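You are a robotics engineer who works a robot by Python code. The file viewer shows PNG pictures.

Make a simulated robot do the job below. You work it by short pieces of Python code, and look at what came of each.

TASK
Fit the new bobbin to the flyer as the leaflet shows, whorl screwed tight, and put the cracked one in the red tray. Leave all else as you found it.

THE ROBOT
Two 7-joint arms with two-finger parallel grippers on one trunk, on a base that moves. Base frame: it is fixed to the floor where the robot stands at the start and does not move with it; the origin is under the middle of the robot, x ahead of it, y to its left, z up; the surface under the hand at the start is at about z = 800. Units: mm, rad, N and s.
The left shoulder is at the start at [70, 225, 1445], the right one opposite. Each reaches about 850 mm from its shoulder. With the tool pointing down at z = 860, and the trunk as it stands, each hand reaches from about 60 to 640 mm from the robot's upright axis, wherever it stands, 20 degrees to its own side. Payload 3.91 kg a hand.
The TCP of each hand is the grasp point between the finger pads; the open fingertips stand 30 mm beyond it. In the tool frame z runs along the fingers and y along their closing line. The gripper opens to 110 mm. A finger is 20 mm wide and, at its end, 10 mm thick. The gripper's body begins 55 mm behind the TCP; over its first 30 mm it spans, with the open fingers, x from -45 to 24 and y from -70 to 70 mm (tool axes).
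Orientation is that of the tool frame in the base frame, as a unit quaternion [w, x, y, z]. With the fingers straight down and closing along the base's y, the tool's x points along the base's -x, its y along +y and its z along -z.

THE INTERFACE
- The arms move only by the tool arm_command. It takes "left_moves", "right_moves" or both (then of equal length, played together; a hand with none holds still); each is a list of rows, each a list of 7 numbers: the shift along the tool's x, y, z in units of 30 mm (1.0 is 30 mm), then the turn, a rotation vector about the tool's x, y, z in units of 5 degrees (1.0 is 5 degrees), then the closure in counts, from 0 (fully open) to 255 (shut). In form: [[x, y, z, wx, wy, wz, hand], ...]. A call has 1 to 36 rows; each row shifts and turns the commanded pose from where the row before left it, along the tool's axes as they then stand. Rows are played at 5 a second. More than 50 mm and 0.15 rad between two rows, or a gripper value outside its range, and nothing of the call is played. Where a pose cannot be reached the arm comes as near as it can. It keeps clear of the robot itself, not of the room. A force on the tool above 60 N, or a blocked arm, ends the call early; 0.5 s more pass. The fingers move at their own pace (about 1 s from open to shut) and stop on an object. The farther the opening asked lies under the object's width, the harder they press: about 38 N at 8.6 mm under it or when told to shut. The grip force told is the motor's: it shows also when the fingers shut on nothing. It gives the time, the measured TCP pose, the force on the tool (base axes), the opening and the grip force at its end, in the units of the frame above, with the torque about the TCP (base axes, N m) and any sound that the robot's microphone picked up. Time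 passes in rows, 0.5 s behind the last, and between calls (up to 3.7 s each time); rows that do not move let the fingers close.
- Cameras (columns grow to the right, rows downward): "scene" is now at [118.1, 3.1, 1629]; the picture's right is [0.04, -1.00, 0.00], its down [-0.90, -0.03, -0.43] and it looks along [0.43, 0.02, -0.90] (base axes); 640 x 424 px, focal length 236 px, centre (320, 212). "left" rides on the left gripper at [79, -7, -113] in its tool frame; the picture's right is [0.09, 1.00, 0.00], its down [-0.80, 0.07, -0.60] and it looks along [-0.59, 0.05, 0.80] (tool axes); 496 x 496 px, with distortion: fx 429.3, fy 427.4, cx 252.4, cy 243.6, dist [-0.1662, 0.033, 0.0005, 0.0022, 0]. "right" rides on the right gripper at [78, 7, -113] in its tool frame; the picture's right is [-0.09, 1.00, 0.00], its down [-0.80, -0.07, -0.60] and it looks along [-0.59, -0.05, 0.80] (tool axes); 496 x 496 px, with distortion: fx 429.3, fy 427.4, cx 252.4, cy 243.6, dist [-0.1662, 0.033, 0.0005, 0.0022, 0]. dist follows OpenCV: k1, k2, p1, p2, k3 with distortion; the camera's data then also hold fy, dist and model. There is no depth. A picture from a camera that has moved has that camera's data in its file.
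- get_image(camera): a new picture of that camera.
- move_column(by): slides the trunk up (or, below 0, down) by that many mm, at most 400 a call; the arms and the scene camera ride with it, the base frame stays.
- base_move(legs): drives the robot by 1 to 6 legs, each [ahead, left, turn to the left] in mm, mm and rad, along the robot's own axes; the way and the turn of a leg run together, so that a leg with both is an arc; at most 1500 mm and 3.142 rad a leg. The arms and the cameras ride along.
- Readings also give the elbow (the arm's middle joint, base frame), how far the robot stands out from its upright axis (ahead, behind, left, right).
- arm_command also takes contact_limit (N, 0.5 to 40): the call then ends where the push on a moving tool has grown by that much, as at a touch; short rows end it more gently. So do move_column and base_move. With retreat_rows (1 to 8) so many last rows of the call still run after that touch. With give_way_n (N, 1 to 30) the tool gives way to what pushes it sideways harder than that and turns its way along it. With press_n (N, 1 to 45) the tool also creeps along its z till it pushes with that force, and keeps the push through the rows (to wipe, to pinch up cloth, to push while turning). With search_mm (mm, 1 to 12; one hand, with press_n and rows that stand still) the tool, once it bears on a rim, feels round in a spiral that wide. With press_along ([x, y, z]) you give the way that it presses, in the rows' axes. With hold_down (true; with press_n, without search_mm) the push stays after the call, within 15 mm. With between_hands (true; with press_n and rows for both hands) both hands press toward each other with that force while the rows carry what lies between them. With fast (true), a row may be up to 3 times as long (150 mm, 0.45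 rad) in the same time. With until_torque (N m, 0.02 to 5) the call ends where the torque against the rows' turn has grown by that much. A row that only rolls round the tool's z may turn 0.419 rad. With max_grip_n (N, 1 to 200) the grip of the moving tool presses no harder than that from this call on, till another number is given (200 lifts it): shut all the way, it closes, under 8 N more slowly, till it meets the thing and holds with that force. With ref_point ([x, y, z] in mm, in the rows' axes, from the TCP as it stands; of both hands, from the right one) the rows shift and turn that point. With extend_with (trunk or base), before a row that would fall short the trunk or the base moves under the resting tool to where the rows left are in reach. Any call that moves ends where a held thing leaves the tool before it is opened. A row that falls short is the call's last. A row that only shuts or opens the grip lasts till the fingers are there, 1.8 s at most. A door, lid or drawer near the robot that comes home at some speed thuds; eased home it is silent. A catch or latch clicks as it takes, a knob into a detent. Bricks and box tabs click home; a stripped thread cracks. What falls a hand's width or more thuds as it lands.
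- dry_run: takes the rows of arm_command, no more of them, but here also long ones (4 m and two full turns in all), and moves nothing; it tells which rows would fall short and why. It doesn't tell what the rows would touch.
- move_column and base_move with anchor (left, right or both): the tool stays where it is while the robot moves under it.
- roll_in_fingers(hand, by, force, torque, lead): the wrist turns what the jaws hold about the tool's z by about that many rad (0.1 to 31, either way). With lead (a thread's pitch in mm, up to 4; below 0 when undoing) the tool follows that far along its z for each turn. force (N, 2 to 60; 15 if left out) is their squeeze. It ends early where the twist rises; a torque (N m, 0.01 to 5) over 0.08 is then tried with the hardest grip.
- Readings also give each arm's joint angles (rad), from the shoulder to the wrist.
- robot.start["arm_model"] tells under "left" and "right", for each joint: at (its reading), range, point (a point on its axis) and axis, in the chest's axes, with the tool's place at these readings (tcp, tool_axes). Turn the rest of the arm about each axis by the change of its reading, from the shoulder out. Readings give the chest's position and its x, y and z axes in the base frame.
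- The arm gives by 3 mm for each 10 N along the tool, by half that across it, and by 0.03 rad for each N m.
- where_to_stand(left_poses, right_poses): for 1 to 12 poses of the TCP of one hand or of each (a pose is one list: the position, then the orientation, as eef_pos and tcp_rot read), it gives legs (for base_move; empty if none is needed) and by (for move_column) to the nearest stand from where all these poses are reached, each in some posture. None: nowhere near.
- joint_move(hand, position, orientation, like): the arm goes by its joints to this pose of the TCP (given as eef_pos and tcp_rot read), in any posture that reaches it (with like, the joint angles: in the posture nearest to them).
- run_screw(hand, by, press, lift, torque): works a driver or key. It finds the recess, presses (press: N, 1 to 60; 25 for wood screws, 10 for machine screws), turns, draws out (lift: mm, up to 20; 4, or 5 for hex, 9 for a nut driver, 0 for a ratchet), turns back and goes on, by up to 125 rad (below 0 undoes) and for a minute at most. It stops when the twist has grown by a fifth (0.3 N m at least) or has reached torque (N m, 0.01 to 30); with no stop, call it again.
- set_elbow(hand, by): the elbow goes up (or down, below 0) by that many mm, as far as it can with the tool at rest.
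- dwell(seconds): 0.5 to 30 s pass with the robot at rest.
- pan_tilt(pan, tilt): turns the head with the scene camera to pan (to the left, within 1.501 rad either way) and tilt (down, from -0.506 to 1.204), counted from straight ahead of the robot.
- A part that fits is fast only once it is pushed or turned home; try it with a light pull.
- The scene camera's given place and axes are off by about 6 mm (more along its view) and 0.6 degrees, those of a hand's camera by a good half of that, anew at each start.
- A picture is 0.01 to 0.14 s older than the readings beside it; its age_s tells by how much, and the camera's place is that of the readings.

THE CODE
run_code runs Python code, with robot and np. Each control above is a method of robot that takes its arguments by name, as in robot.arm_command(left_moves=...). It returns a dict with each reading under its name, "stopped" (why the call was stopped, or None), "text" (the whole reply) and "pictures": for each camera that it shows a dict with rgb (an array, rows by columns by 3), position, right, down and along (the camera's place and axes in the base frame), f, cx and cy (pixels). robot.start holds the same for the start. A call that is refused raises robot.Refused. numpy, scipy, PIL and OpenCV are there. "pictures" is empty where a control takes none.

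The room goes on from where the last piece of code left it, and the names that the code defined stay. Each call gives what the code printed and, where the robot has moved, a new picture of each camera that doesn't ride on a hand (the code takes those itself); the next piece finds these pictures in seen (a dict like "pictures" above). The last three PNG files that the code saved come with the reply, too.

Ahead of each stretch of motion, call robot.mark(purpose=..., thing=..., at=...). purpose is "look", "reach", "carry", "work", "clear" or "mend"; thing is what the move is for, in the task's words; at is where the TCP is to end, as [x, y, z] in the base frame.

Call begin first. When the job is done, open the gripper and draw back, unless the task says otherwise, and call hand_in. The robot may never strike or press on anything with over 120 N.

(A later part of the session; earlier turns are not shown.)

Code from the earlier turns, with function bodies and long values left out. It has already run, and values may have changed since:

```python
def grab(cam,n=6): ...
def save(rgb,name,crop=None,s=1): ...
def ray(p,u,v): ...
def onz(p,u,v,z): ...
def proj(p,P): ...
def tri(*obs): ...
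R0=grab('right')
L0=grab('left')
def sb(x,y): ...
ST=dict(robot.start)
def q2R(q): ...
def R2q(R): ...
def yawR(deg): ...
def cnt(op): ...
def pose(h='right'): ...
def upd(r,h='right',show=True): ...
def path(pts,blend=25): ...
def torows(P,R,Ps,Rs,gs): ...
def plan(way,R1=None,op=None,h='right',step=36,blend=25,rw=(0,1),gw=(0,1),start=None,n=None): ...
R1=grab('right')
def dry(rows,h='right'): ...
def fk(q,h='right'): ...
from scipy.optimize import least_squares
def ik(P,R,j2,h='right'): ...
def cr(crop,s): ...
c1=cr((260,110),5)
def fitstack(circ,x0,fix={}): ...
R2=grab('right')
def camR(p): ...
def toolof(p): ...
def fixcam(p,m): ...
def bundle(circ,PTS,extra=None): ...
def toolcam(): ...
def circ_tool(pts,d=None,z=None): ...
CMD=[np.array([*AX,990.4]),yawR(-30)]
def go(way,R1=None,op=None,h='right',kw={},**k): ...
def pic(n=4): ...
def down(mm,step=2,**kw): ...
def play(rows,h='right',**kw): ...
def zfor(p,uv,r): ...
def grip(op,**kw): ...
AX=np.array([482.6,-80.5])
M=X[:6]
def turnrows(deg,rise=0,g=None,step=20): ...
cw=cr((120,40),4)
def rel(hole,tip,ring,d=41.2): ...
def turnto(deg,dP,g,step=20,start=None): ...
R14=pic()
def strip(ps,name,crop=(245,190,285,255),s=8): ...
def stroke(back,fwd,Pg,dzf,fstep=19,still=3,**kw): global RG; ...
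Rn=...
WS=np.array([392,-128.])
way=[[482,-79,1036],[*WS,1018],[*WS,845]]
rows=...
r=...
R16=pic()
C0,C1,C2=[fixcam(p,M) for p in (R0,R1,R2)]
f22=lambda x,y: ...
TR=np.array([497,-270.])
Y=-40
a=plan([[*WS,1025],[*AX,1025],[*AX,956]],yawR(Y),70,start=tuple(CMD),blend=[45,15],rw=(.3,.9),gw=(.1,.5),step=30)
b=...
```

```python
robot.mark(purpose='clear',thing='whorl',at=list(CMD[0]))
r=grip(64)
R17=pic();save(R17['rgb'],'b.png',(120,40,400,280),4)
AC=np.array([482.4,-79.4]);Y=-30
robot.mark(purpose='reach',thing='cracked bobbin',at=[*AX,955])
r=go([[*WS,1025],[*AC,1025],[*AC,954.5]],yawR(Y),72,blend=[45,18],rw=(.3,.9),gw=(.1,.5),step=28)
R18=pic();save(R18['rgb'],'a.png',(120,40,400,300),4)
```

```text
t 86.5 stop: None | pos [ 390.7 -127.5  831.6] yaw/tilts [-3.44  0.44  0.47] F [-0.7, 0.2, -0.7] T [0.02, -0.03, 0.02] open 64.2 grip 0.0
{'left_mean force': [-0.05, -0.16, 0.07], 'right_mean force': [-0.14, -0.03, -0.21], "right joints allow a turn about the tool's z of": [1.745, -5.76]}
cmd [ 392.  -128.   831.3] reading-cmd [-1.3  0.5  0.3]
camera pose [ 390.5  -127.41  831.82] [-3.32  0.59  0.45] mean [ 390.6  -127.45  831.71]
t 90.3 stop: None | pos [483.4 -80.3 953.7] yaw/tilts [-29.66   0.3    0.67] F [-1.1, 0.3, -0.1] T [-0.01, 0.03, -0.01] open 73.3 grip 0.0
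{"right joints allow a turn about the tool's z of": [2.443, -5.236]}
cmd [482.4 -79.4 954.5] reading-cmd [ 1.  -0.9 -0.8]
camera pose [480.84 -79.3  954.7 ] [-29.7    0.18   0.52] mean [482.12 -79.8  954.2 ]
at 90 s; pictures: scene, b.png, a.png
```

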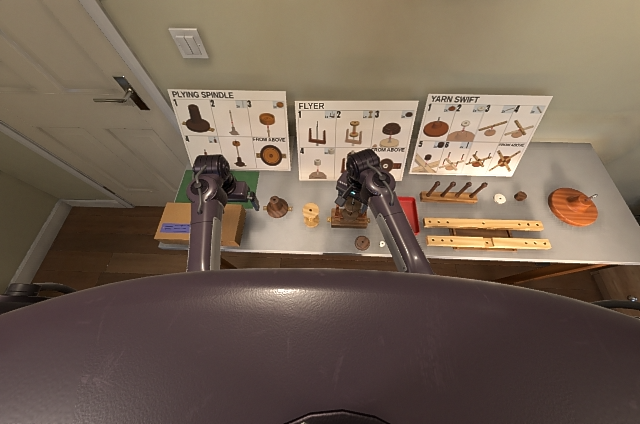

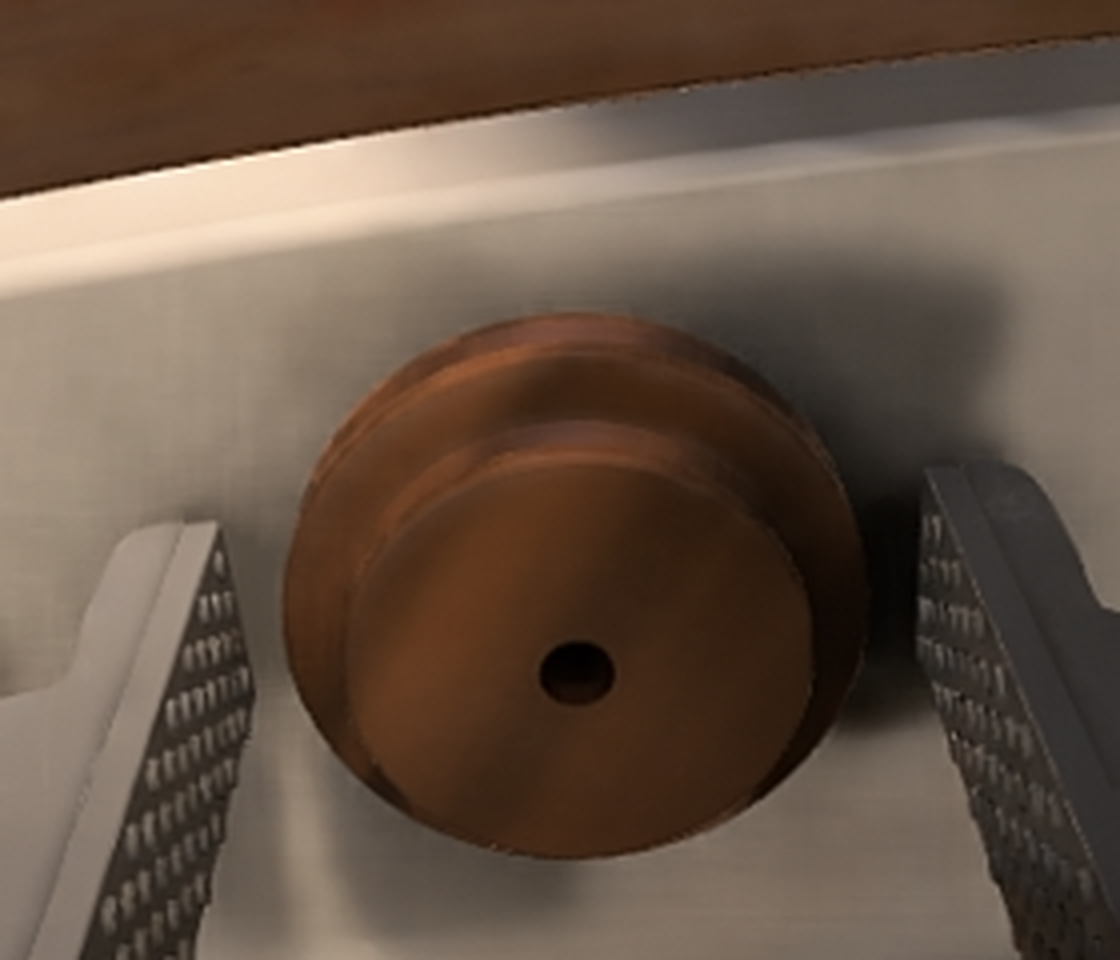

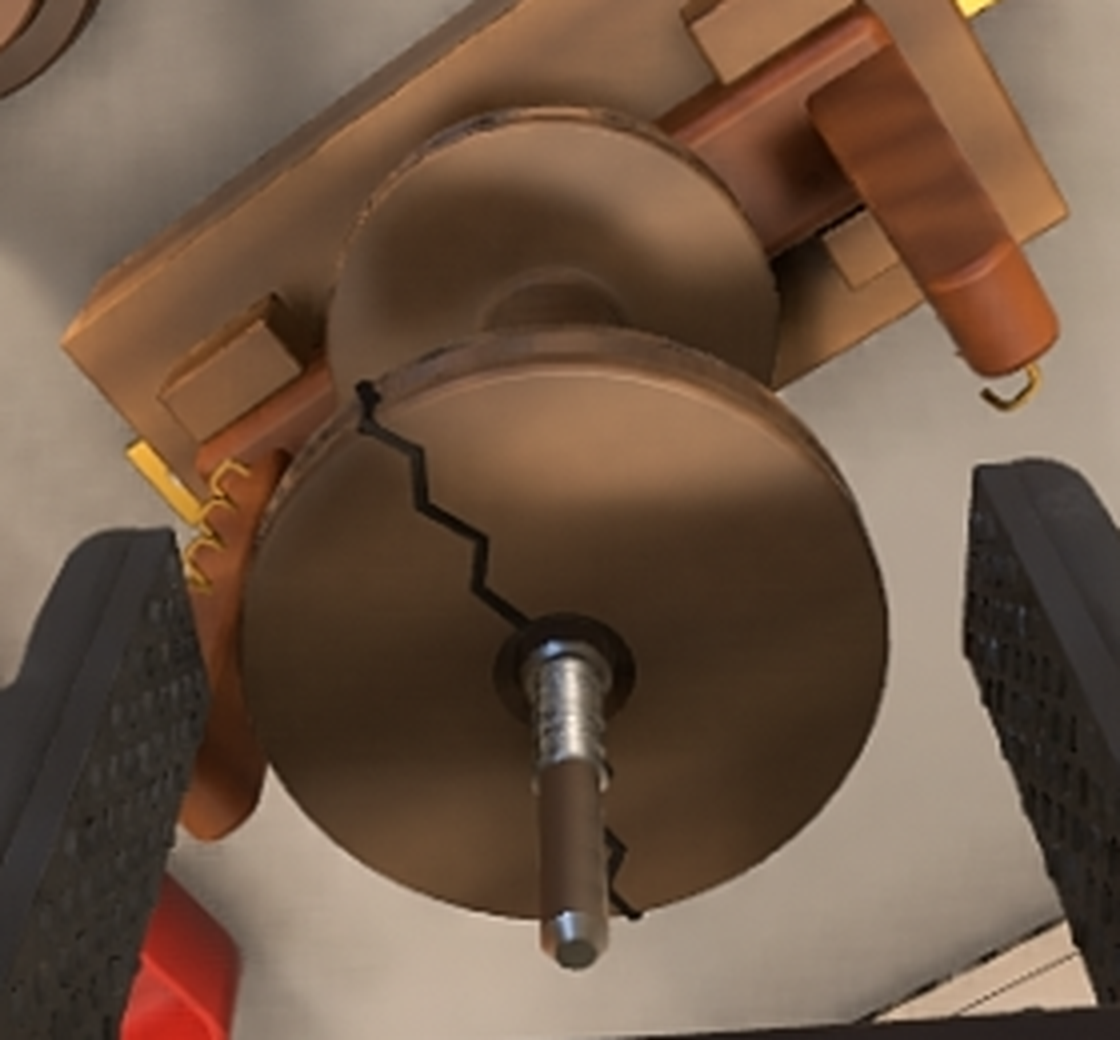

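```python
ring18=[cw(*p) for p in [(565,366),(400,405),(275,525),(243,650),(320,825),(500,912),(700,895),(830,800),(888,640),(850,505),(740,408)]]
v,e=circ_tool(ring18,d=57.2);print(v,e,'hole',onz(toolcam(),*cw(566,673),v[2]))
print('low',circ_tool([cw(*p) for p in [(555,120),(400,180),(332,330),(710,175),(778,320)]],d=57.5))
r=play([[np.clip(v[0],-1,1)/30,v[1]/30,0,0,0,0,cnt(65)],[0,0,0,0,0,0,255]],max_grip_n=20)
R19=pic();OLD_GRIP=(CMD[0].copy(),CMD[1])
robot.mark(purpose='carry',thing='cracked bobbin, to the red tray',at=[505,-274,906])
r=go([CMD[0]+[0,0,22]],n=5)
R20=pic();save(R19['rgb'],'a.png',(120,40,400,300),4);save(R20['rgb'],'b.png',(120,40,400,300),4)
```

```text
[-0.33 -1.07 14.47] 0.12087993375486657 hole [-0.51 -1.05 14.47]
low (array([  51.03,    1.46, -114.6 ]), np.float64(7.815635110289129e-10))
t 91.5 stop: None | pos [482.3 -80.3 954.1] yaw/tilts [-29.8    0.49   0.37] F [0.2, -1.1, 0.4] T [0.04, 0.01, 0.01] open 56.7 grip 13.1
{"right joints allow a turn about the tool's z of": [2.443, -5.236]}
cmd [482.15 -80.49 954.5 ] reading-cmd [ 0.15  0.19 -0.4 ]
camera pose [481.67 -79.5  955.34] [-29.75   0.5    0.4 ] mean [481.98 -79.9  954.72]
t 92.9 stop: None | pos [481.6 -80.1 976.8] yaw/tilts [-29.8   -0.01   0.47] F [1.0, -0.4, 0.7] T [-0.01, -0.01, -0.02] open 56.5 grip 18.3
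{"right joints allow a turn about the tool's z of": [3.316, -1.047]}
cmd [482.15 -80.49 976.5 ] reading-cmd [-0.55  0.39  0.3 ]
camera pose [480.85 -80.95 978.27] [-29.71   0.11   0.4 ] mean [481.23 -80.52 977.53]
at 93 s; pictures: scene, a.png, b.png
```

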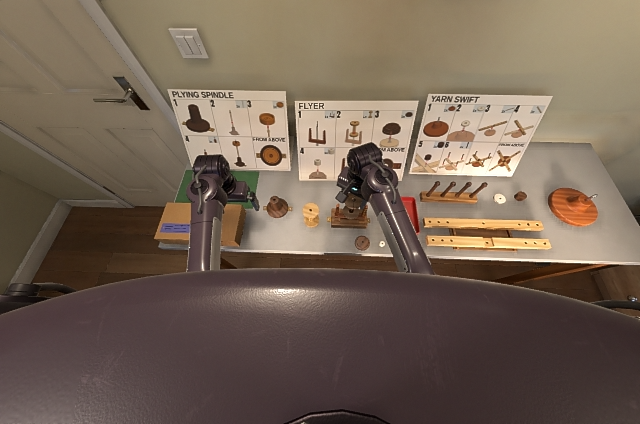

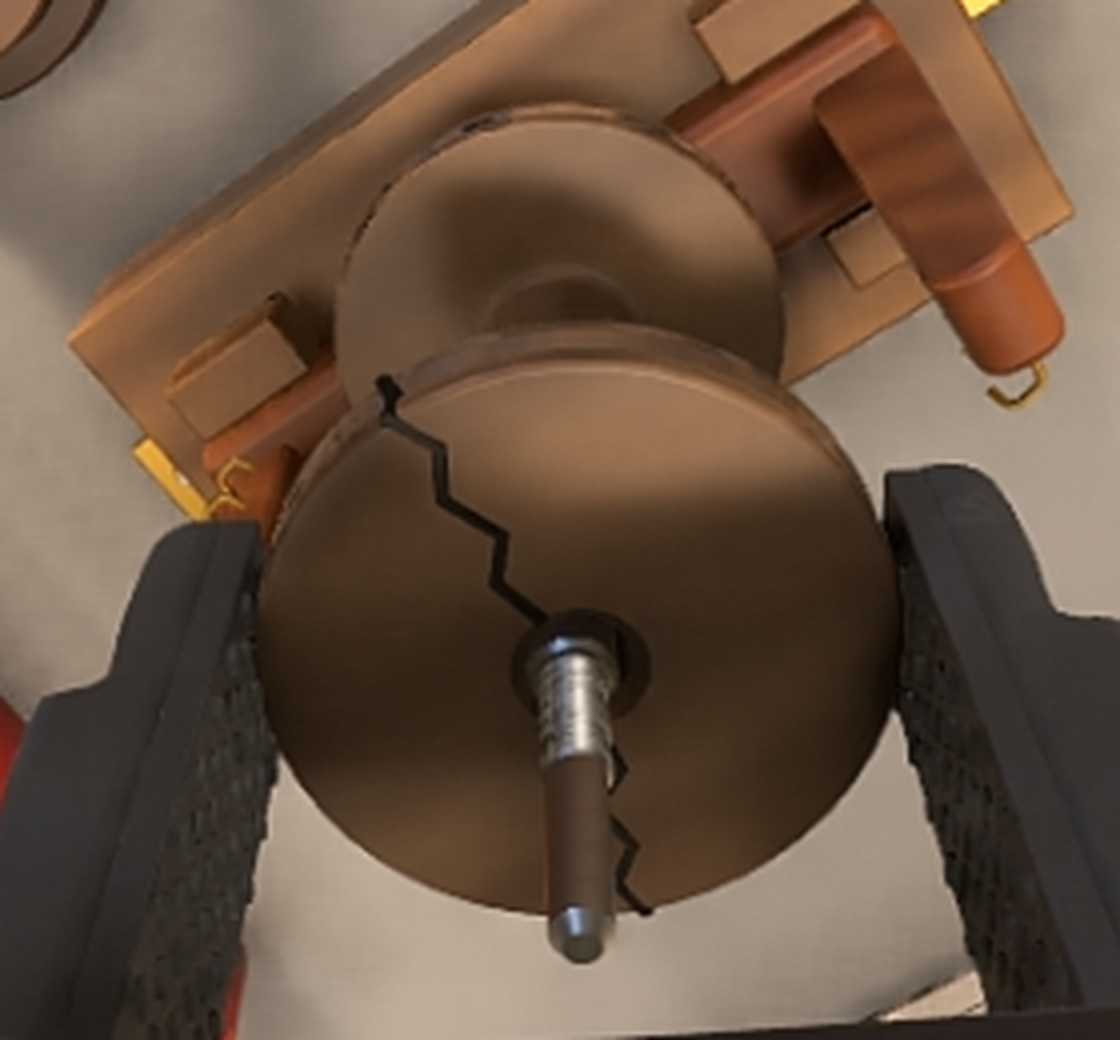

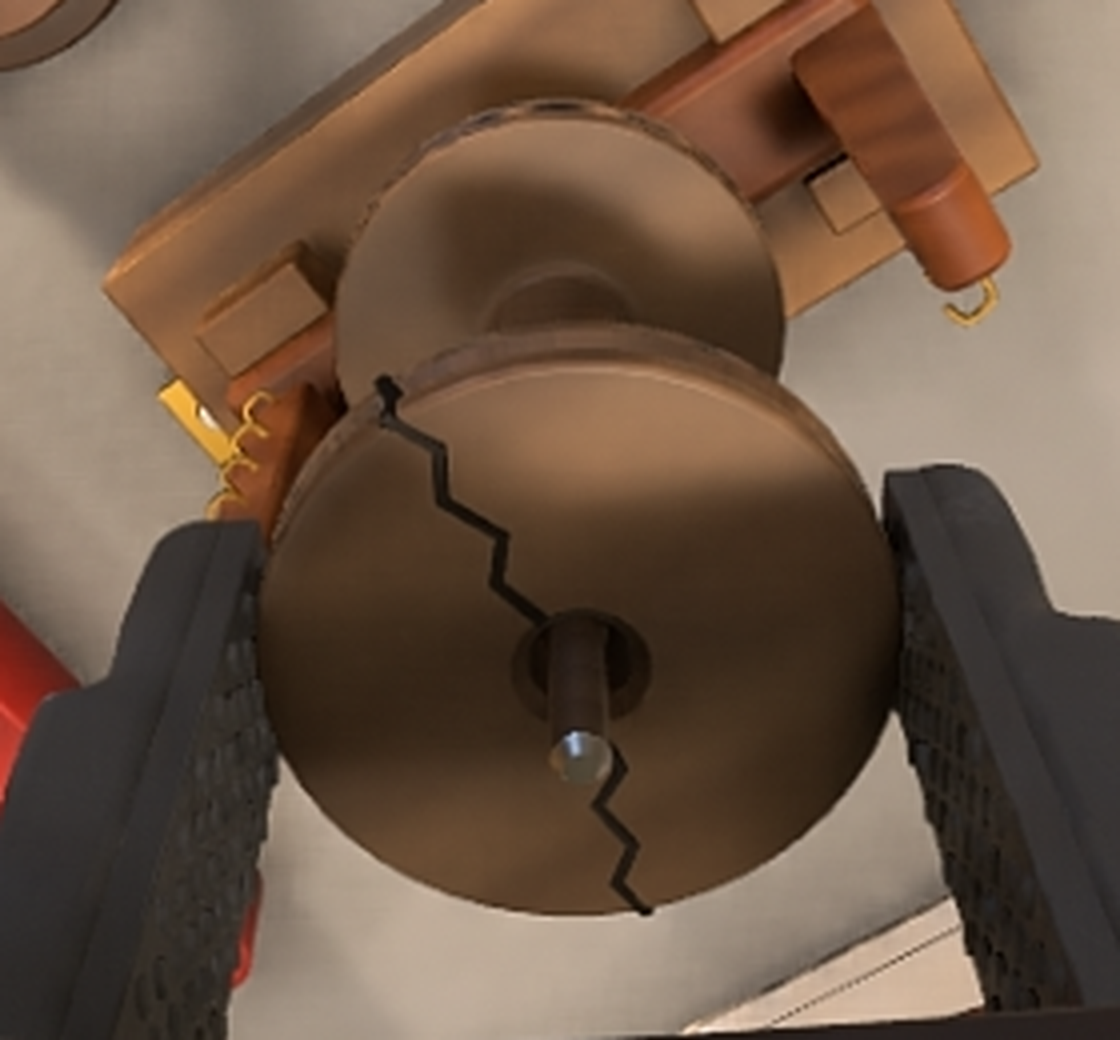

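```python
def circ_tool(pts,d,z0=25):
    C=toolcam()
    s=least_squares(lambda v:[np.linalg.norm(onz(C,u,w,v[2])[:2]-v[:2])-d/2 for u,w in pts],[0,0,z0]);return s.x,np.sqrt(np.mean(s.fun**2))
def zaxis(uv,xy):
    o,dd=ray(toolcam(),*uv);t=((np.array(xy)-o[:2])@dd[:2])/(dd[:2]@dd[:2]);return o+t*dd
lo,e=circ_tool([cw(*p) for p in [(560,117),(405,177),(338,320),(715,172),(782,315)]],57.2,95);print('low',lo,e)
print('bottom edge',zaxis(cw(560,98),lo[:2]+[28.6,0]))
print('tip',zaxis(cw(582,770),[0,0]),R20['tcp'],zaxis(cw(583,945),[0,0]),R19['tcp'])
print('thread top',zaxis(cw(577,780),[0,0]),'shoulder',zaxis(cw(575,675),[0,0]))
TR=np.array([503,-274.])
for ztop in (1096,1100,1105,1110):
    a=plan([[*CMD[0][:2],ztop]],start=tuple(CMD),n=9)
    b=plan([[488,-150,ztop],[*TR,1040],[*TR,918]],None,start=(np.array([*CMD[0][:2],ztop]),CMD[1]),blend=[30,55],step=30)
    print(ztop,len(a+b),dry(a+b))
```

```text
low [-0.85 -0.86 96.97] 0.09907681607481332
bottom edge [ 27.68   1.25 106.24]
tip [-0.    0.1  -1.33] [481.23 -80.52 977.53] [  0.01  -0.24 -22.87] [481.98 -79.9  954.72]
thread top [ 0.01 -0.33 -2.7 ] shoulder [ 0.01 -0.24 13.2 ]
1096 24 every row is in reach
1100 24 every row is in reach
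1105 24 every row is in reach
1110 24 every row is in reach
at 93 s; pictures: scene
```

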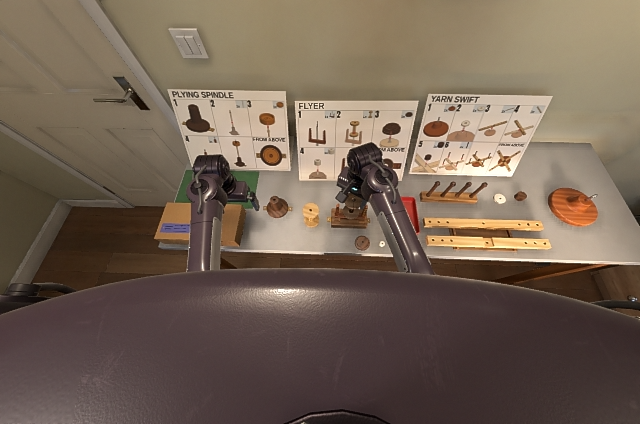

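```python
ztop=1100
a=plan([[*CMD[0][:2],ztop]],start=tuple(CMD),n=12)
b=plan([[488,-150,ztop],[*TR,1040],[*TR,918]],None,start=(np.array([*CMD[0][:2],ztop]),CMD[1]),blend=[30,55],step=30)
robot.mark(purpose='carry',thing='cracked bobbin, to the red tray',at=[*TR,906])
r=play(a);R21=pic();OLD_TOP=(CMD[0].copy(),CMD[1]);print(r['right_joint angles'])
save(R21['rgb'],'a.png',s=2.2)
S=grab('scene',4);save(S['rgb'],'b.png',(300,140,400,255),8)
```

```text
t 95.6 stop: None | pos [ 484.1  -81.  1100. ] yaw/tilts [-29.8   -0.01   0.47] F [-0.5, 0.2, -0.1] T [-0.01, -0.01, -0.01] open 56.5 grip 18.4
{"right joints allow a turn about the tool's z of": [2.443, 0.0]}
cmd [ 482.15  -80.49 1100.  ] reading-cmd [ 1.95 -0.51  0.  ]
camera pose [ 481.35  -80.36 1100.7 ] [-29.79   0.08   0.39] mean [ 482.72  -80.68 1100.35]
[0.23, -0.143, -0.251, 1.735, -0.176, -1.995, 0.958]
at 96 s; pictures: scene, a.png, b.png
```

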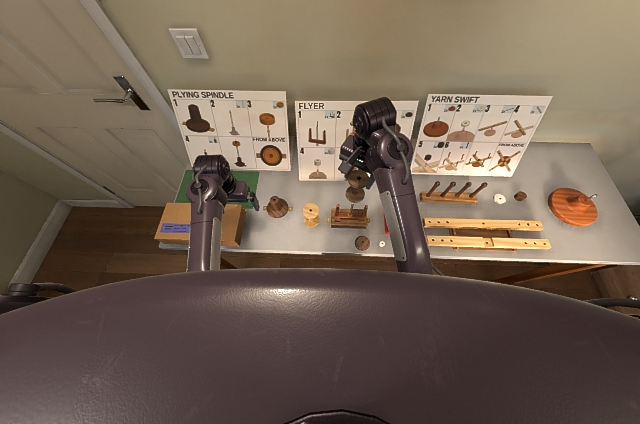

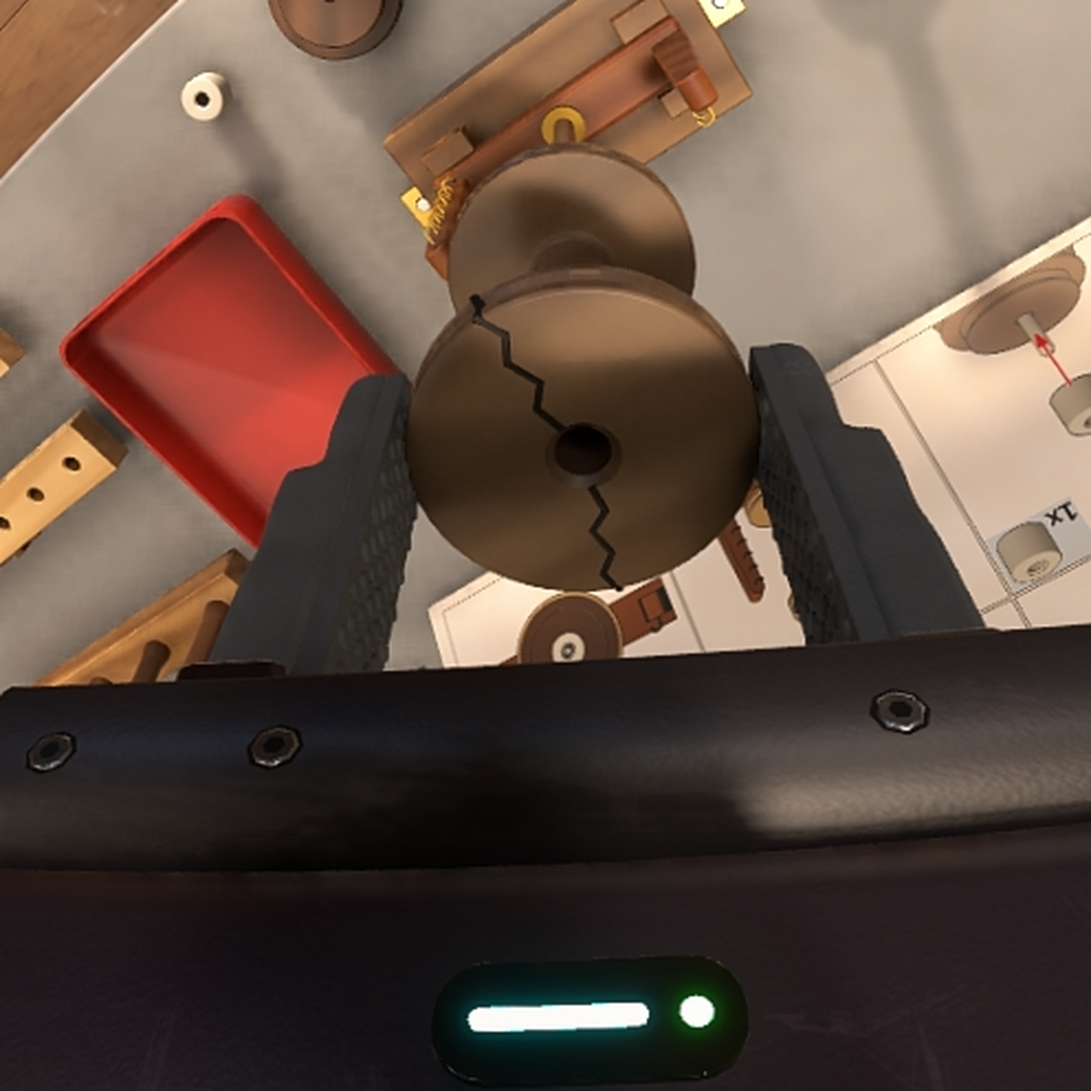

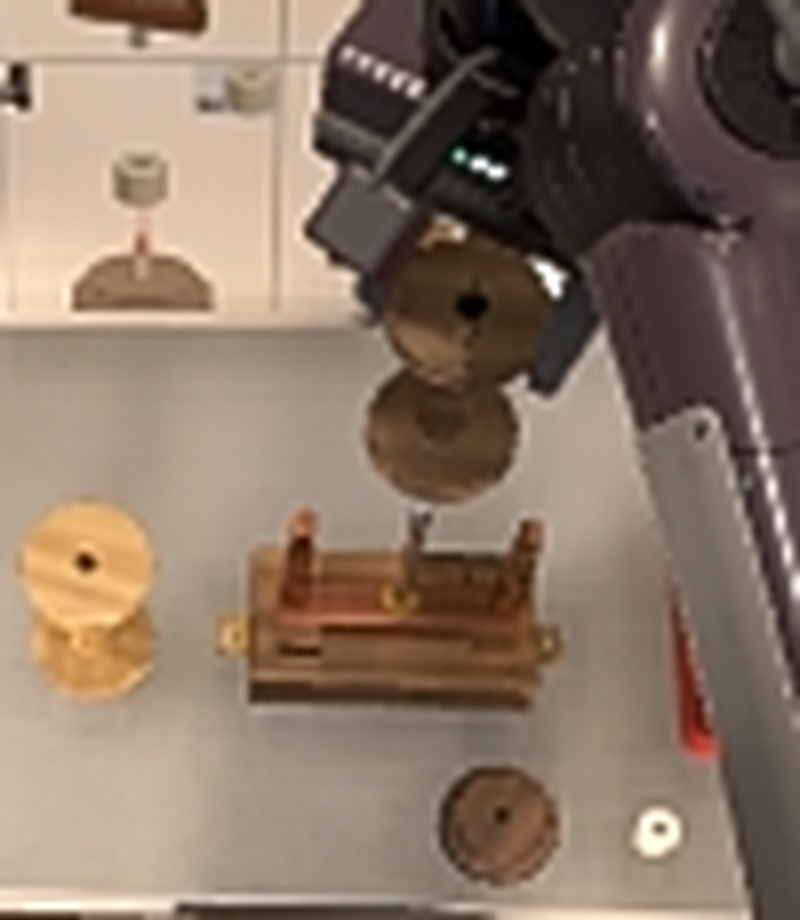

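```python
b=plan([[488,-150,ztop-1],[*TR,1040],[*TR,918]],None,start=tuple(CMD),blend=[30,55],step=28)
t=dry(b);print(t);assert t=='every row is in reach'
r=play(b)
if not r['stopped']: r=down(20,2,contact_limit=2.5)
R22=pic();save(R22['rgb'],'a.png',s=2.2)
```

```text
every row is in reach
t 99.1 stop: None | pos [ 502.9 -274.2  916.7] yaw/tilts [-29.91   0.21   0.53] F [0.7, -0.3, -0.9] T [0.0, 0.0, 0.02] open 56.5 grip 18.8
{"right joints allow a turn about the tool's z of": [2.967, -5.236]}
cmd [ 503. -274.  918.] reading-cmd [-0.1 -0.2 -1.3]
t 100.8 stop: stopped in row 6 (right hand): the force on the tool changed by as much as was asked; the commanded pose now lies on the row's line, as far along as the tool got | pos [ 503.1 -275.   909.6] yaw/tilts [-29.91   0.21   0.53] F [-0.3, 0.0, 0.5] T [-0.03, 0.01, -0.02] open 56.5 grip 18.4
{"right joints allow a turn about the tool's z of": [2.793, -5.934], 'stopped in row 6 (right hand)': "the force on the tool changed by as much as was asked; the commanded pose now lies on the row's line, as far along as the tool got"}
cmd [ 503.  -274.   909.6] reading-cmd [ 0.1 -1.   0. ]
camera pose [ 502.82 -273.9   910.43] [-29.81   0.25   0.38] mean [ 502.96 -274.45  910.02]
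at 101 s; pictures: scene, a.png
```

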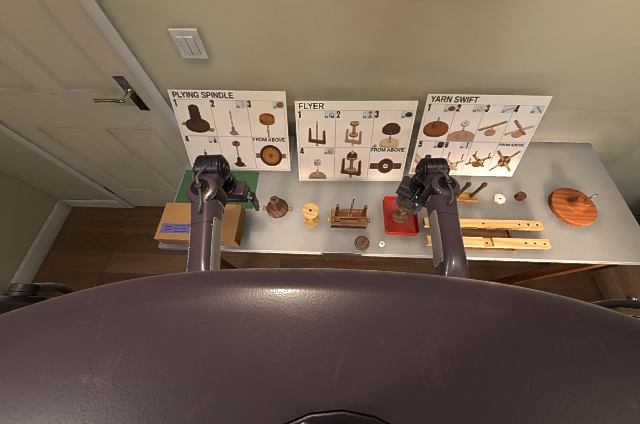

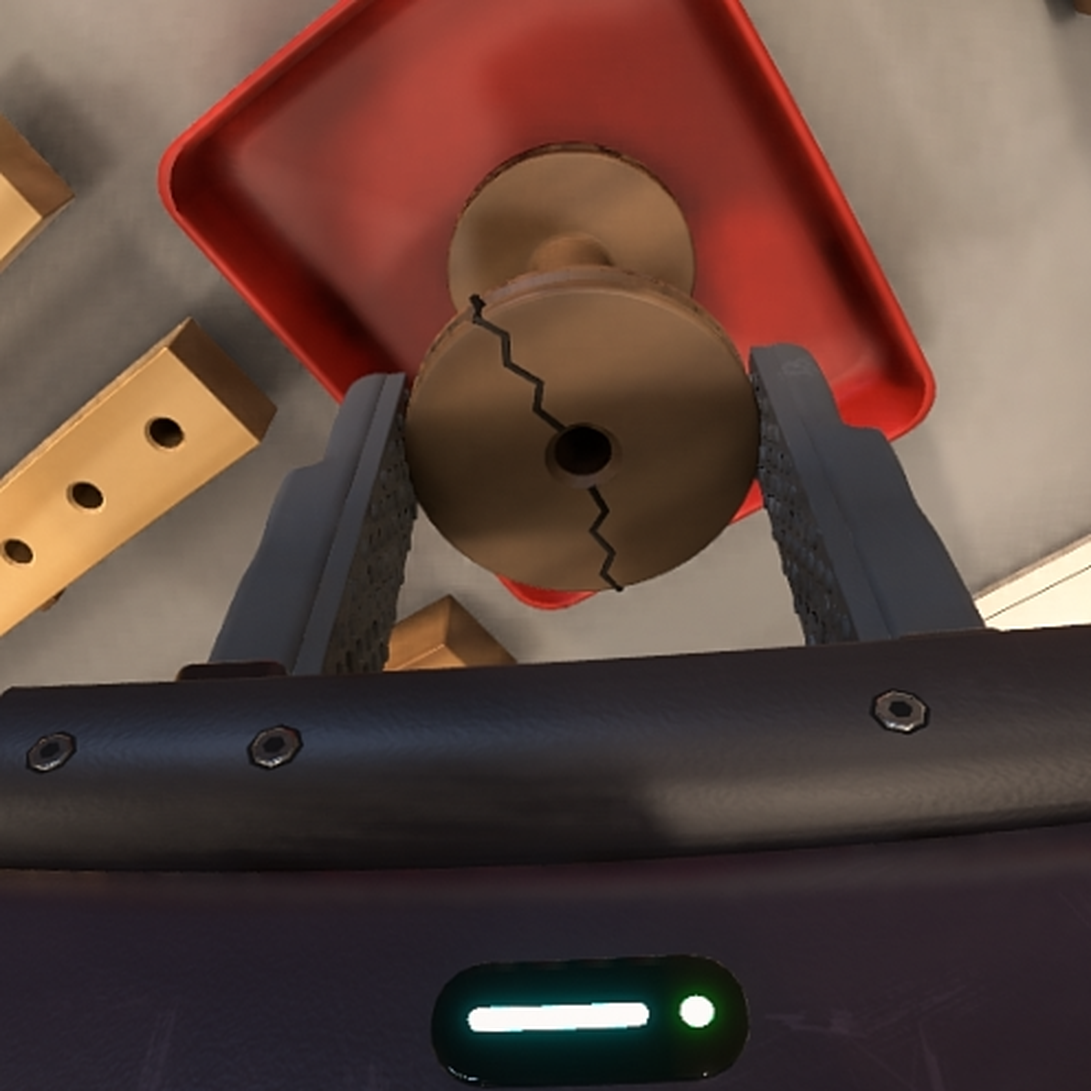

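```python
robot.mark(purpose='clear',thing='cracked bobbin',at=list(CMD[0]))
r=grip(74)
NB=np.array([476,60.5])
robot.mark(purpose='reach',thing='new bobbin',at=[*NB,904])
r=go([[*TR,1042],[*NB,1042],[*NB,938]],yawR(-30),74,blend=[66,52],step=34)
R23=pic();save(R23['rgb'],'a.png',(120,10,400,270),4);save(R23['rgb'],'b.png',s=2)
```

```text
t 101.6 stop: None | pos [ 502.5 -273.7  911.2] yaw/tilts [-29.91   0.35   0.45] F [0.1, 0.0, -0.2] T [-0.03, 0.0, 0.0] open 74.3 grip 0.1
{'left_mean force': [-0.52, -0.1, -0.09], 'right_mean force': [-0.06, 0.06, -0.02], "right joints allow a turn about the tool's z of": [2.793, -5.934]}
cmd [ 503.  -274.   909.6] reading-cmd [-0.5  0.3  1.6]
Traceback (most recent call last):
  File "code40", line 6, in <module>
    r=go([[*TR,1042],[*NB,1042],[*NB,938]],yawR(-30),74,blend=[66,52],step=34)
  File "code13", line 14, in go
    if t!='every row is in reach': raise RuntimeError(t)
                                   ^^^^^^^^^^^^^^^^^^^^^
RuntimeError: right hand would fall short: row 15, 16, 17, 18, 19, 20 (row 15: the arm would meet the robot's body; short by 33.0 mm and 0.0 rad; another posture of the arm reaches the last pose; with extend_with the robot looks for a place from which the rows are in reach)
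at 102 s; pictures: scene
```

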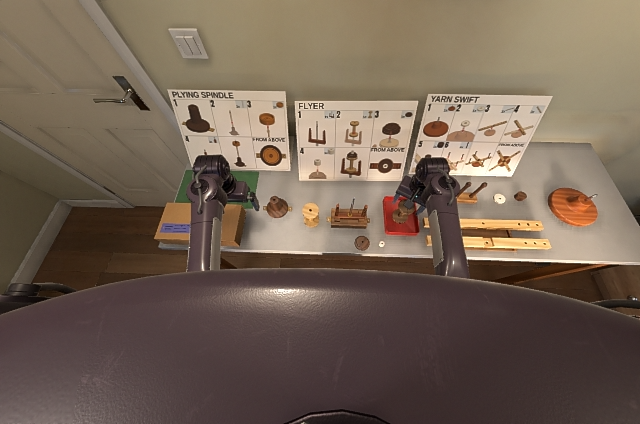

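```python
print(ST['right_joint angles'],ST['right_elbow'])
for yaw in (-90,-60,-30,0,20,45):
    for n in (22,36):
        rows=plan([[*TR,1042],[*NB,1042],[*NB,904]],yawR(yaw),74,start=tuple(CMD),blend=[66,52],n=n,rw=(.15,.9))
        print(yaw,n,dry(rows))
print(robot.where_to_stand(right_poses=[[*NB,904,*R2q(yawR(-30))],[*NB,1000,*R2q(yawR(-30))],[*AX,1100,*R2q(yawR(-30))],[*WS,832,*R2q(yawR(0))]])['text'])
```

```text
[0.194, 0.038, 0.136, 1.281, -0.194, -1.478, 0.572] [145.9, -240.1, 1157.6]
-90 22 right hand would fall short: row 15, 16, 17, 18, 19, 20, 21, 22 (row 15: the arm would meet the robot's body; short by 34.0 mm and 0.087 rad; another posture of the arm reaches the last pose; with extend_with the robot looks for a place from which the rows are in reach)
-90 36 right hand would fall short: row 25, 26, 27, 28, 29, 30, 31, 32, 33, 34, 35 (row 25: the arm would meet the robot's body; short by 21.0 mm and 0.052 rad; another posture of the arm reaches the last pose; with extend_with the robot looks for a place from which the rows are in reach)
-60 22 right hand would fall short: row 15, 16, 17, 18, 19, 20, 21, 22 (row 15: the arm would meet the robot's body; short by 23.0 mm and 0.035 rad; another posture of the arm reaches the last pose; with extend_with the robot looks for a place from which the rows are in reach)
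-60 36 right hand would fall short: row 24, 26, 27, 28, 29, 30, 31, 32, 33, 34, 35 (row 24: the arm would meet the robot's body; short by 9.0 mm and 0.017 rad; another posture of the arm reaches the last pose; with extend_with the robot looks for a place from which the rows are in reach)
-30 22 right hand would fall short: row 15, 16, 17, 18, 19, 20, 21, 22 (row 15: the arm would meet the robot's body; short by 35.0 mm and 0.0 rad; another posture of the arm reaches the last pose; with extend_with the robot looks for a place from which the rows are in reach)
-30 36 right hand would fall short: row 24, 26, 27, 28, 29, 30, 31, 32, 33, 34, 35 (row 24: the arm would meet the robot's body; short by 18.0 mm and 0.0 rad; another posture of the arm reaches the last pose; with extend_with the robot looks for a place from which the rows are in reach)
0 22 every row is in reach
0 36 every row is in reach
20 22 every row is in reach
20 36 every row is in reach
45 22 every row is in reach
45 36 every row is in reach
legs: [[0.0, 0.0, 0.262]]
by: -100.0
at 102 s; pictures: scene
```

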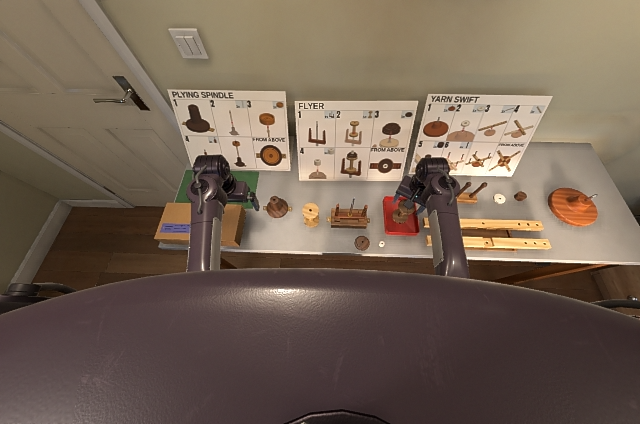

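```python
ok={}
for yaw in (0,10,20):
    a=plan([[*TR,1042],[*NB,1042],[*NB,904]],yawR(yaw),74,start=tuple(CMD),blend=[66,52],n=21,rw=(.15,.9))
    b=plan([[*NB,1096],[*OLD_TOP[0][:2],1096]],yawR(-30),74,start=(np.array([*NB,904]),yawR(yaw)),blend=[70],n=15,rw=(.45,.9))
    b2=plan([[*NB,1010],[480,-25,1096],[*OLD_TOP[0][:2],1096]],yawR(-30),74,start=(np.array([*NB,904]),yawR(yaw)),blend=[50,25],n=15,rw=(.4,.85))
    ok[yaw]=(dry(a+b),dry(a+b2));print(yaw,ok[yaw])
```

```text
0 ('right hand would fall short: row 31, 32, 33 (row 31: joint 5, 7 at its end (1 is at the shoulder); short by 9.0 mm and 0.035 rad; another posture of the arm reaches the last pose; with extend_with the robot looks for a place from which the rows are in reach)', 'right hand would fall short: row 31, 32 (row 31: joint 5, 7 at its end (1 is at the shoulder); short by 11.0 mm and 0.052 rad; another posture of the arm reaches the last pose; with extend_with the robot looks for a place from which the rows are in reach)')
10 ('right hand would fall short: row 32, 33 (row 32: joint 5, 7 at its end (1 is at the shoulder); short by 22.0 mm and 0.105 rad; another posture of the arm reaches the last pose; with extend_with the robot looks for a place from which the rows are in reach)', 'right hand would fall short: row 32, 33 (row 32: joint 5, 7 at its end (1 is at the shoulder); short by 25.0 mm and 0.14 rad; another posture of the arm reaches the last pose; with extend_with the robot looks for a place from which the rows are in reach)')
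20 ('right hand would fall short: row 32, 33, 34, 35, 36 (row 32: joint 5, 7 at its end (1 is at the shoulder); short by 10.0 mm and 0.07 rad; another posture of the arm reaches the last pose; with extend_with the robot looks for a place from which the rows are in reach)', 'right hand would fall short: row 32, 33, 34, 35, 36 (row 32: joint 5, 7 at its end (1 is at the shoulder); short by 18.0 mm and 0.14 rad; another posture of the arm reaches the last pose; with extend_with the robot looks for a place from which the rows are in reach)')
at 102 s; pictures: scene
```

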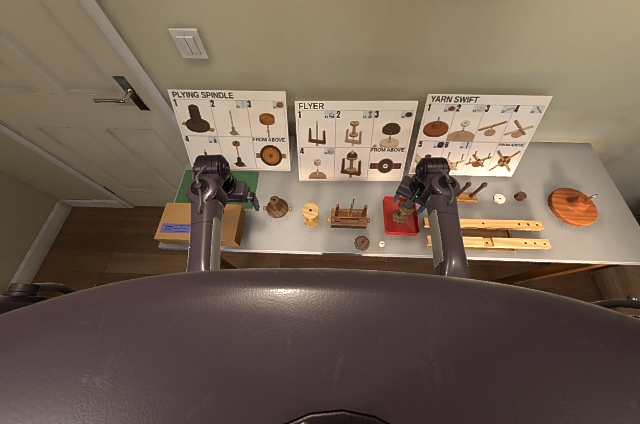

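```python
import itertools,re
def short(t): return 'OK' if t=='every row is in reach' else re.sub(r'; another.*','',t.replace('right hand would fall short: ',''))
XT=OLD_TOP[0][:2]
for yaw in (-15,-8,0):
    a=plan([[*TR,1042],[*NB,1042],[*NB,904]],yawR(yaw),74,start=tuple(CMD),blend=[66,52],n=18,rw=(.15,.9))
    print('grip yaw',yaw,short(dry(a)))
    for y2 in (-45,-30,-20):
        for nm,way,bl in (('dir',[[*NB,1010],[480,-25,1096],[*XT,1096]],[50,25]),('near',[[*NB,960],[425,0,1030],[465,-35,1096],[*XT,1096]],[30,40,20])):
            b=plan(way,yawR(y2),74,start=(np.array([*NB,904]),yawR(yaw)),blend=bl,n=18,rw=(.35,.85))
            print('  ',y2,nm,short(dry(a+b)))
```

```text
grip yaw -15 OK
   -45 dir row 28, 29, 30, 31, 32 (row 28: joint 5, 7 at its end (1 is at the shoulder); short by 20.0 mm and 0.087 rad
   -45 near row 27, 28, 29, 30, 31, 32 (row 27: joint 5, 7 at its end (1 is at the shoulder); short by 15.0 mm and 0.052 rad
   -30 dir row 29, 30, 31, 32 (row 29: joint 5, 7 at its end (1 is at the shoulder); short by 22.0 mm and 0.035 rad
   -30 near row 27, 28, 29, 30, 31 (row 27: joint 5, 7 at its end (1 is at the shoulder); short by 6.0 mm and 0.017 rad
   -20 dir row 31 (row 31: joint 5, 7 at its end (1 is at the shoulder); short by 20.0 mm and 0.017 rad
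   -20 near row 28, 29, 31 (row 28: joint 5, 7 at its end (1 is at the shoulder); short by 11.0 mm and 0.017 rad
grip yaw -8 OK
   -45 dir row 28, 29, 30, 31, 32 (row 28: joint 5, 7 at its end (1 is at the shoulder); short by 9.0 mm and 0.052 rad
   -45 near row 27, 28, 29, 30, 31, 32 (row 27: joint 5, 7 at its end (1 is at the shoulder); short by 4.0 mm and 0.017 rad
   -30 dir row 29, 30, 31, 32 (row 29: joint 5, 7 at its end (1 is at the shoulder); short by 7.0 mm and 0.017 rad
   -30 near row 28, 29, 30, 31 (row 28: joint 5, 7 at its end (1 is at the shoulder); short by 9.0 mm and 0.035 rad
   -20 dir row 31 (row 31: joint 5, 7 at its end (1 is at the shoulder); short by 9.0 mm and 0.017 rad
   -20 near row 29, 30, 31 (row 29: joint 5, 7 at its end (1 is at the shoulder); short by 7.0 mm and 0.017 rad
grip yaw 0 OK
   -45 dir row 29, 30, 31, 32 (row 29: joint 5, 7 at its end (1 is at the shoulder); short by 19.0 mm and 0.105 rad
   -45 near row 28, 29, 30, 31, 32 (row 28: joint 5, 7 at its end (1 is at the shoulder); short by 11.0 mm and 0.07 rad
   -30 dir row 30, 31, 32 (row 30: joint 5, 7 at its end (1 is at the shoulder); short by 15.0 mm and 0.052 rad
   -30 near row 29, 30, 31, 32 (row 29: joint 5, 7 at its end (1 is at the shoulder); short by 15.0 mm and 0.052 rad
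   -20 dir row 32 (row 32: joint 5, 7 at its end (1 is at the shoulder); short by 21.0 mm and 0.035 rad
   -20 near row 30, 31 (row 30: joint 5, 7 at its end (1 is at the shoulder); short by 6.0 mm and 0.017 rad
at 102 s; pictures: scene
```

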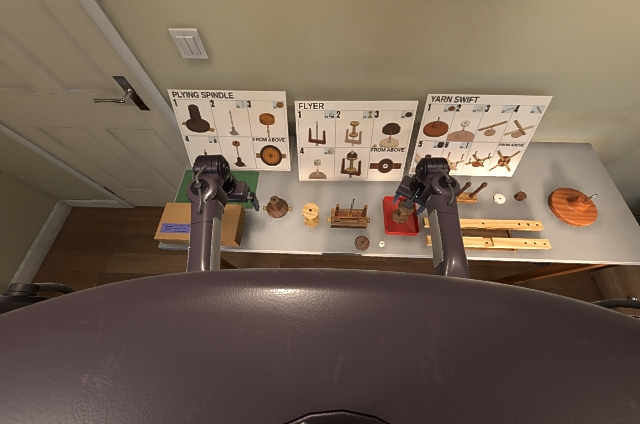

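```python
for yaw in (0,15,30):
    a=plan([[*TR,1042],[*NB,1042],[*NB,904]],yawR(yaw),74,start=tuple(CMD),blend=[66,52],n=16,rw=(.15,.9))
    print('grip yaw',yaw,short(dry(a)))
    for y2 in (-10,0,15,30):
        b=plan([[*NB,1010],[480,-25,1096],[*XT,1096]],yawR(y2),74,start=(np.array([*NB,904]),yawR(yaw)),blend=[50,25],n=14,rw=(.35,.85))
        c=plan([[*XT,954]],None,74,start=(np.array([*XT,1096]),yawR(y2)),n=6)
        print('  ',y2,short(dry(a+b+c)))
```

```text
grip yaw 0 OK
   -10 OK
   0 OK
   15 OK
   30 OK
grip yaw 15 OK
   -10 OK
   0 OK
   15 OK
   30 OK
grip yaw 30 OK
   -10 OK
   0 OK
   15 OK
   30 OK
at 102 s; pictures: scene
```

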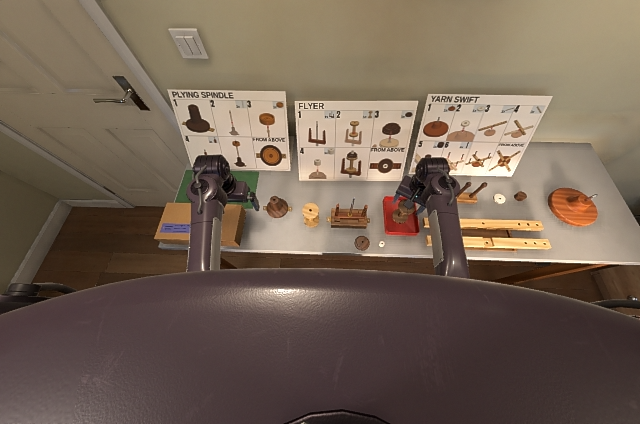

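```python
robot.mark(purpose='reach',thing='new bobbin',at=[*NB,904])
r=go([[*TR,1042],[*NB,1042],[*NB,936]],yawR(5),74,blend=[66,52],n=23,rw=(.15,.8));print(r['right_joint angles'],r['right_elbow'])
R23=pic();save(R23['rgb'],'a.png',(120,10,400,270),4);save(R23['rgb'],'b.png',s=2)
```

```text
t 109.1 stop: None | pos [476.7  60.6 940.3] yaw/tilts [4.93 0.25 0.45] F [0.7, -0.1, -0.3] T [-0.04, 0.0, -0.02] open 74.3 grip 0.1
{"right joints allow a turn about the tool's z of": [1.571, -5.934]}
cmd [476.   60.5 936. ] reading-cmd [0.7 0.1 4.3]
[1.145, -0.129, -1.801, 0.824, -1.152, -0.192, 2.445] [336.2, -166.6, 1321.2]
camera pose [474.46  59.45 939.15] [4.85 0.18 0.42] mean [475.58  60.02 939.73]
at 109 s; pictures: scene, a.png, b.png
```

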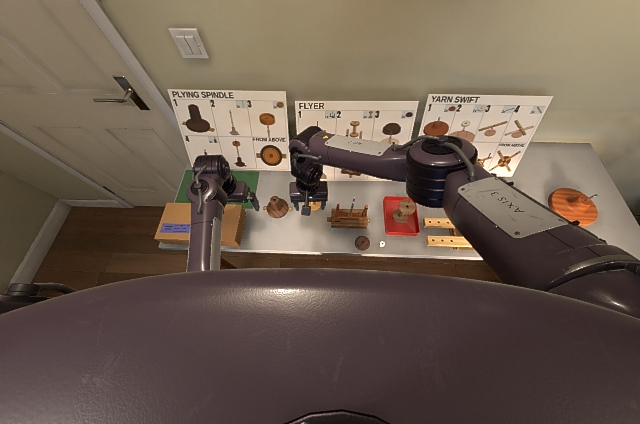

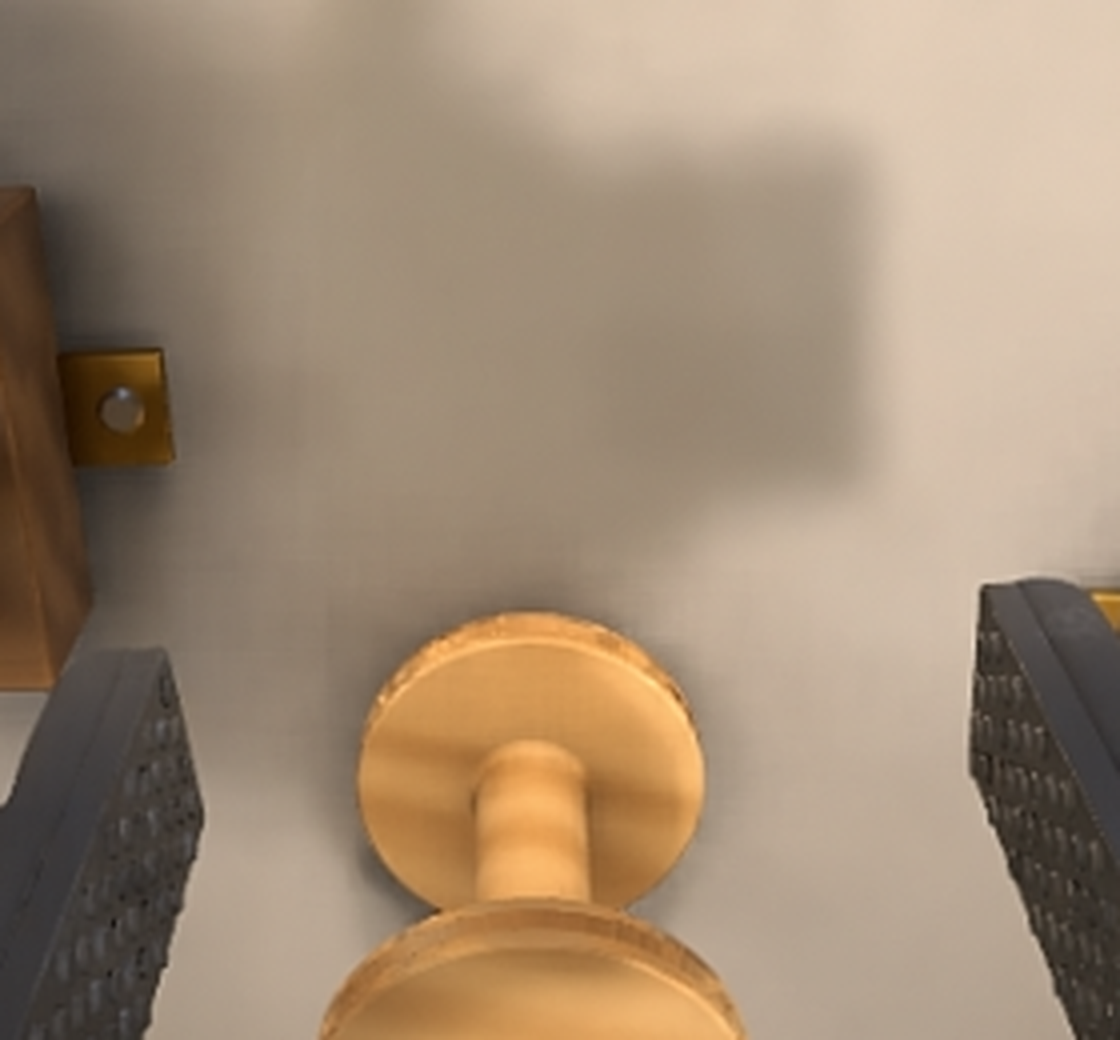

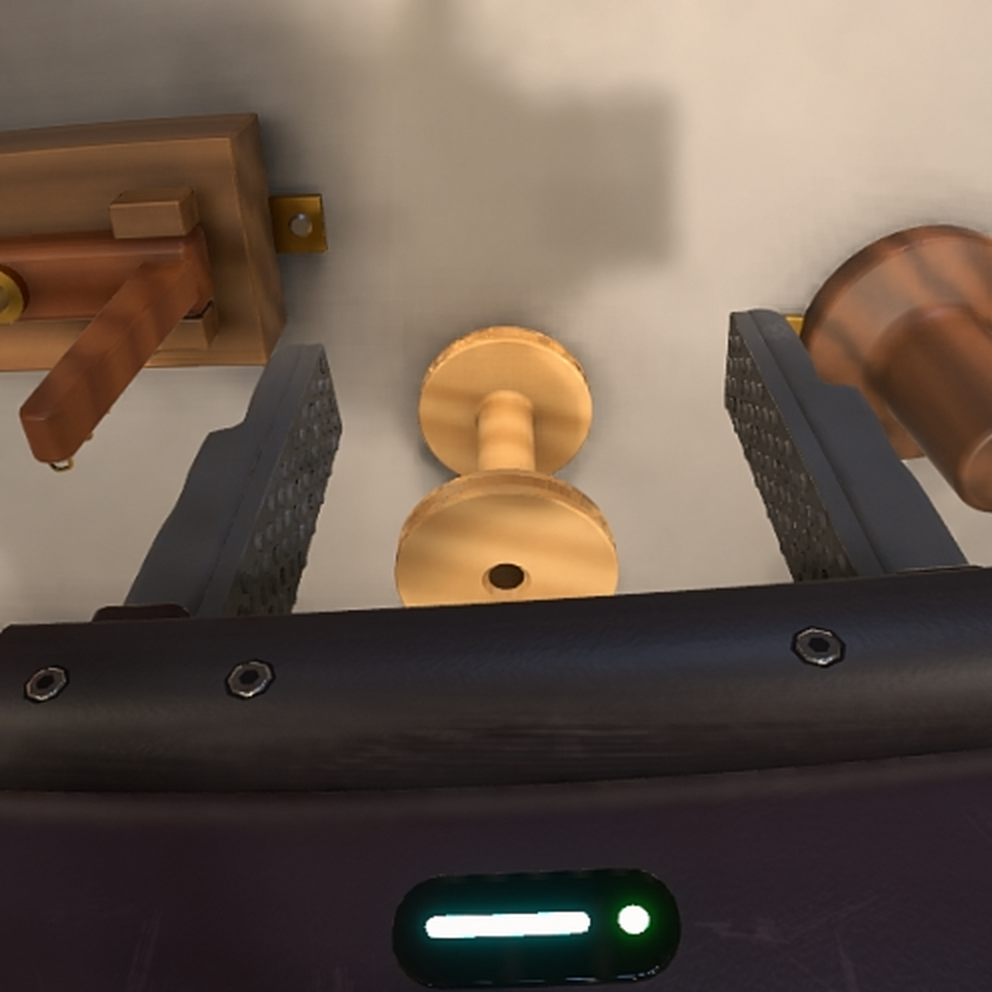

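```python
c23=cr((120,10),4)
lo,e=circ_tool([c23(*p) for p in [(532,638),(410,685),(359,780),(395,875),(660,685),(705,780),(665,882)]],57.2,130);print(lo,e,R23['tcp']+R23['R'].apply(lo))
C=fixcam(R23,M)
print('hole',onz(C,506/2-.5,577/2-.5,890),'screw',onz(C,*c23(122,409),802))
S2=grab('scene',6)
a=np.hstack([S['rgb'][170:260,255:375],S2['rgb'][170:260,255:375]]);save(a,'a.png',s=6)
L1=grab('left');save(np.hstack([L0['rgb'],L1['rgb']]),'b.png',s=1.4)
print(r['text'])
```

```text
[ 108.13    6.58 -114.6 ] 3.552713678800501e-15 [ 367.64   56.6  1054.64]
hole [546.78  56.41 890.  ] screw [482.88  -6.02 802.  ]
t: 109.1
left_eef_pos: [459.3, 292.7, 953.6]
left_tcp_rot: [-0.001, 0.0, 1.0, -0.001]
left_force: [0.2, -0.3, 0.0]
left_wrist_torque: [-0.07, 0.01, -0.01]
left_opening: 110.2
left_grip_force: 0.0
left_joint angles: [0.04, 0.002, 0.201, 1.585, -0.12, -1.621, -0.082]
left_elbow: [101.7, 229.6, 1149.2]
right_eef_pos: [476.7, 60.6, 940.3]
right_tcp_rot: [-0.002, -0.043, 0.999, 0.004]
right_force: [0.7, -0.1, -0.3]
right_wrist_torque: [-0.04, 0.0, -0.02]
right_opening: 74.3
right_grip_force: 0.1
right_joint angles: [1.145, -0.129, -1.801, 0.824, -1.152, -0.192, 2.445]
right_elbow: [336.2, -166.6, 1321.2]
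right joints allow a turn about the tool's z of: [1.571, -5.934]
trunk travel left (down, up): [-941.0, -1.0]
robot x, y, heading: [2.2, 1.6, -0.0]
stands out: [547.0, 265.0, 364.0, 285.0]
chest position: [5.1, 2.5, 1445.7]
chest axes: [[1.0, 0.0, -0.0039], [0.0, 1.0, -0.0012], [0.0039, 0.0012, 1.0]]
head pan, tilt: [0.037, 1.122]
at 109 s; pictures: a.png, b.png
```

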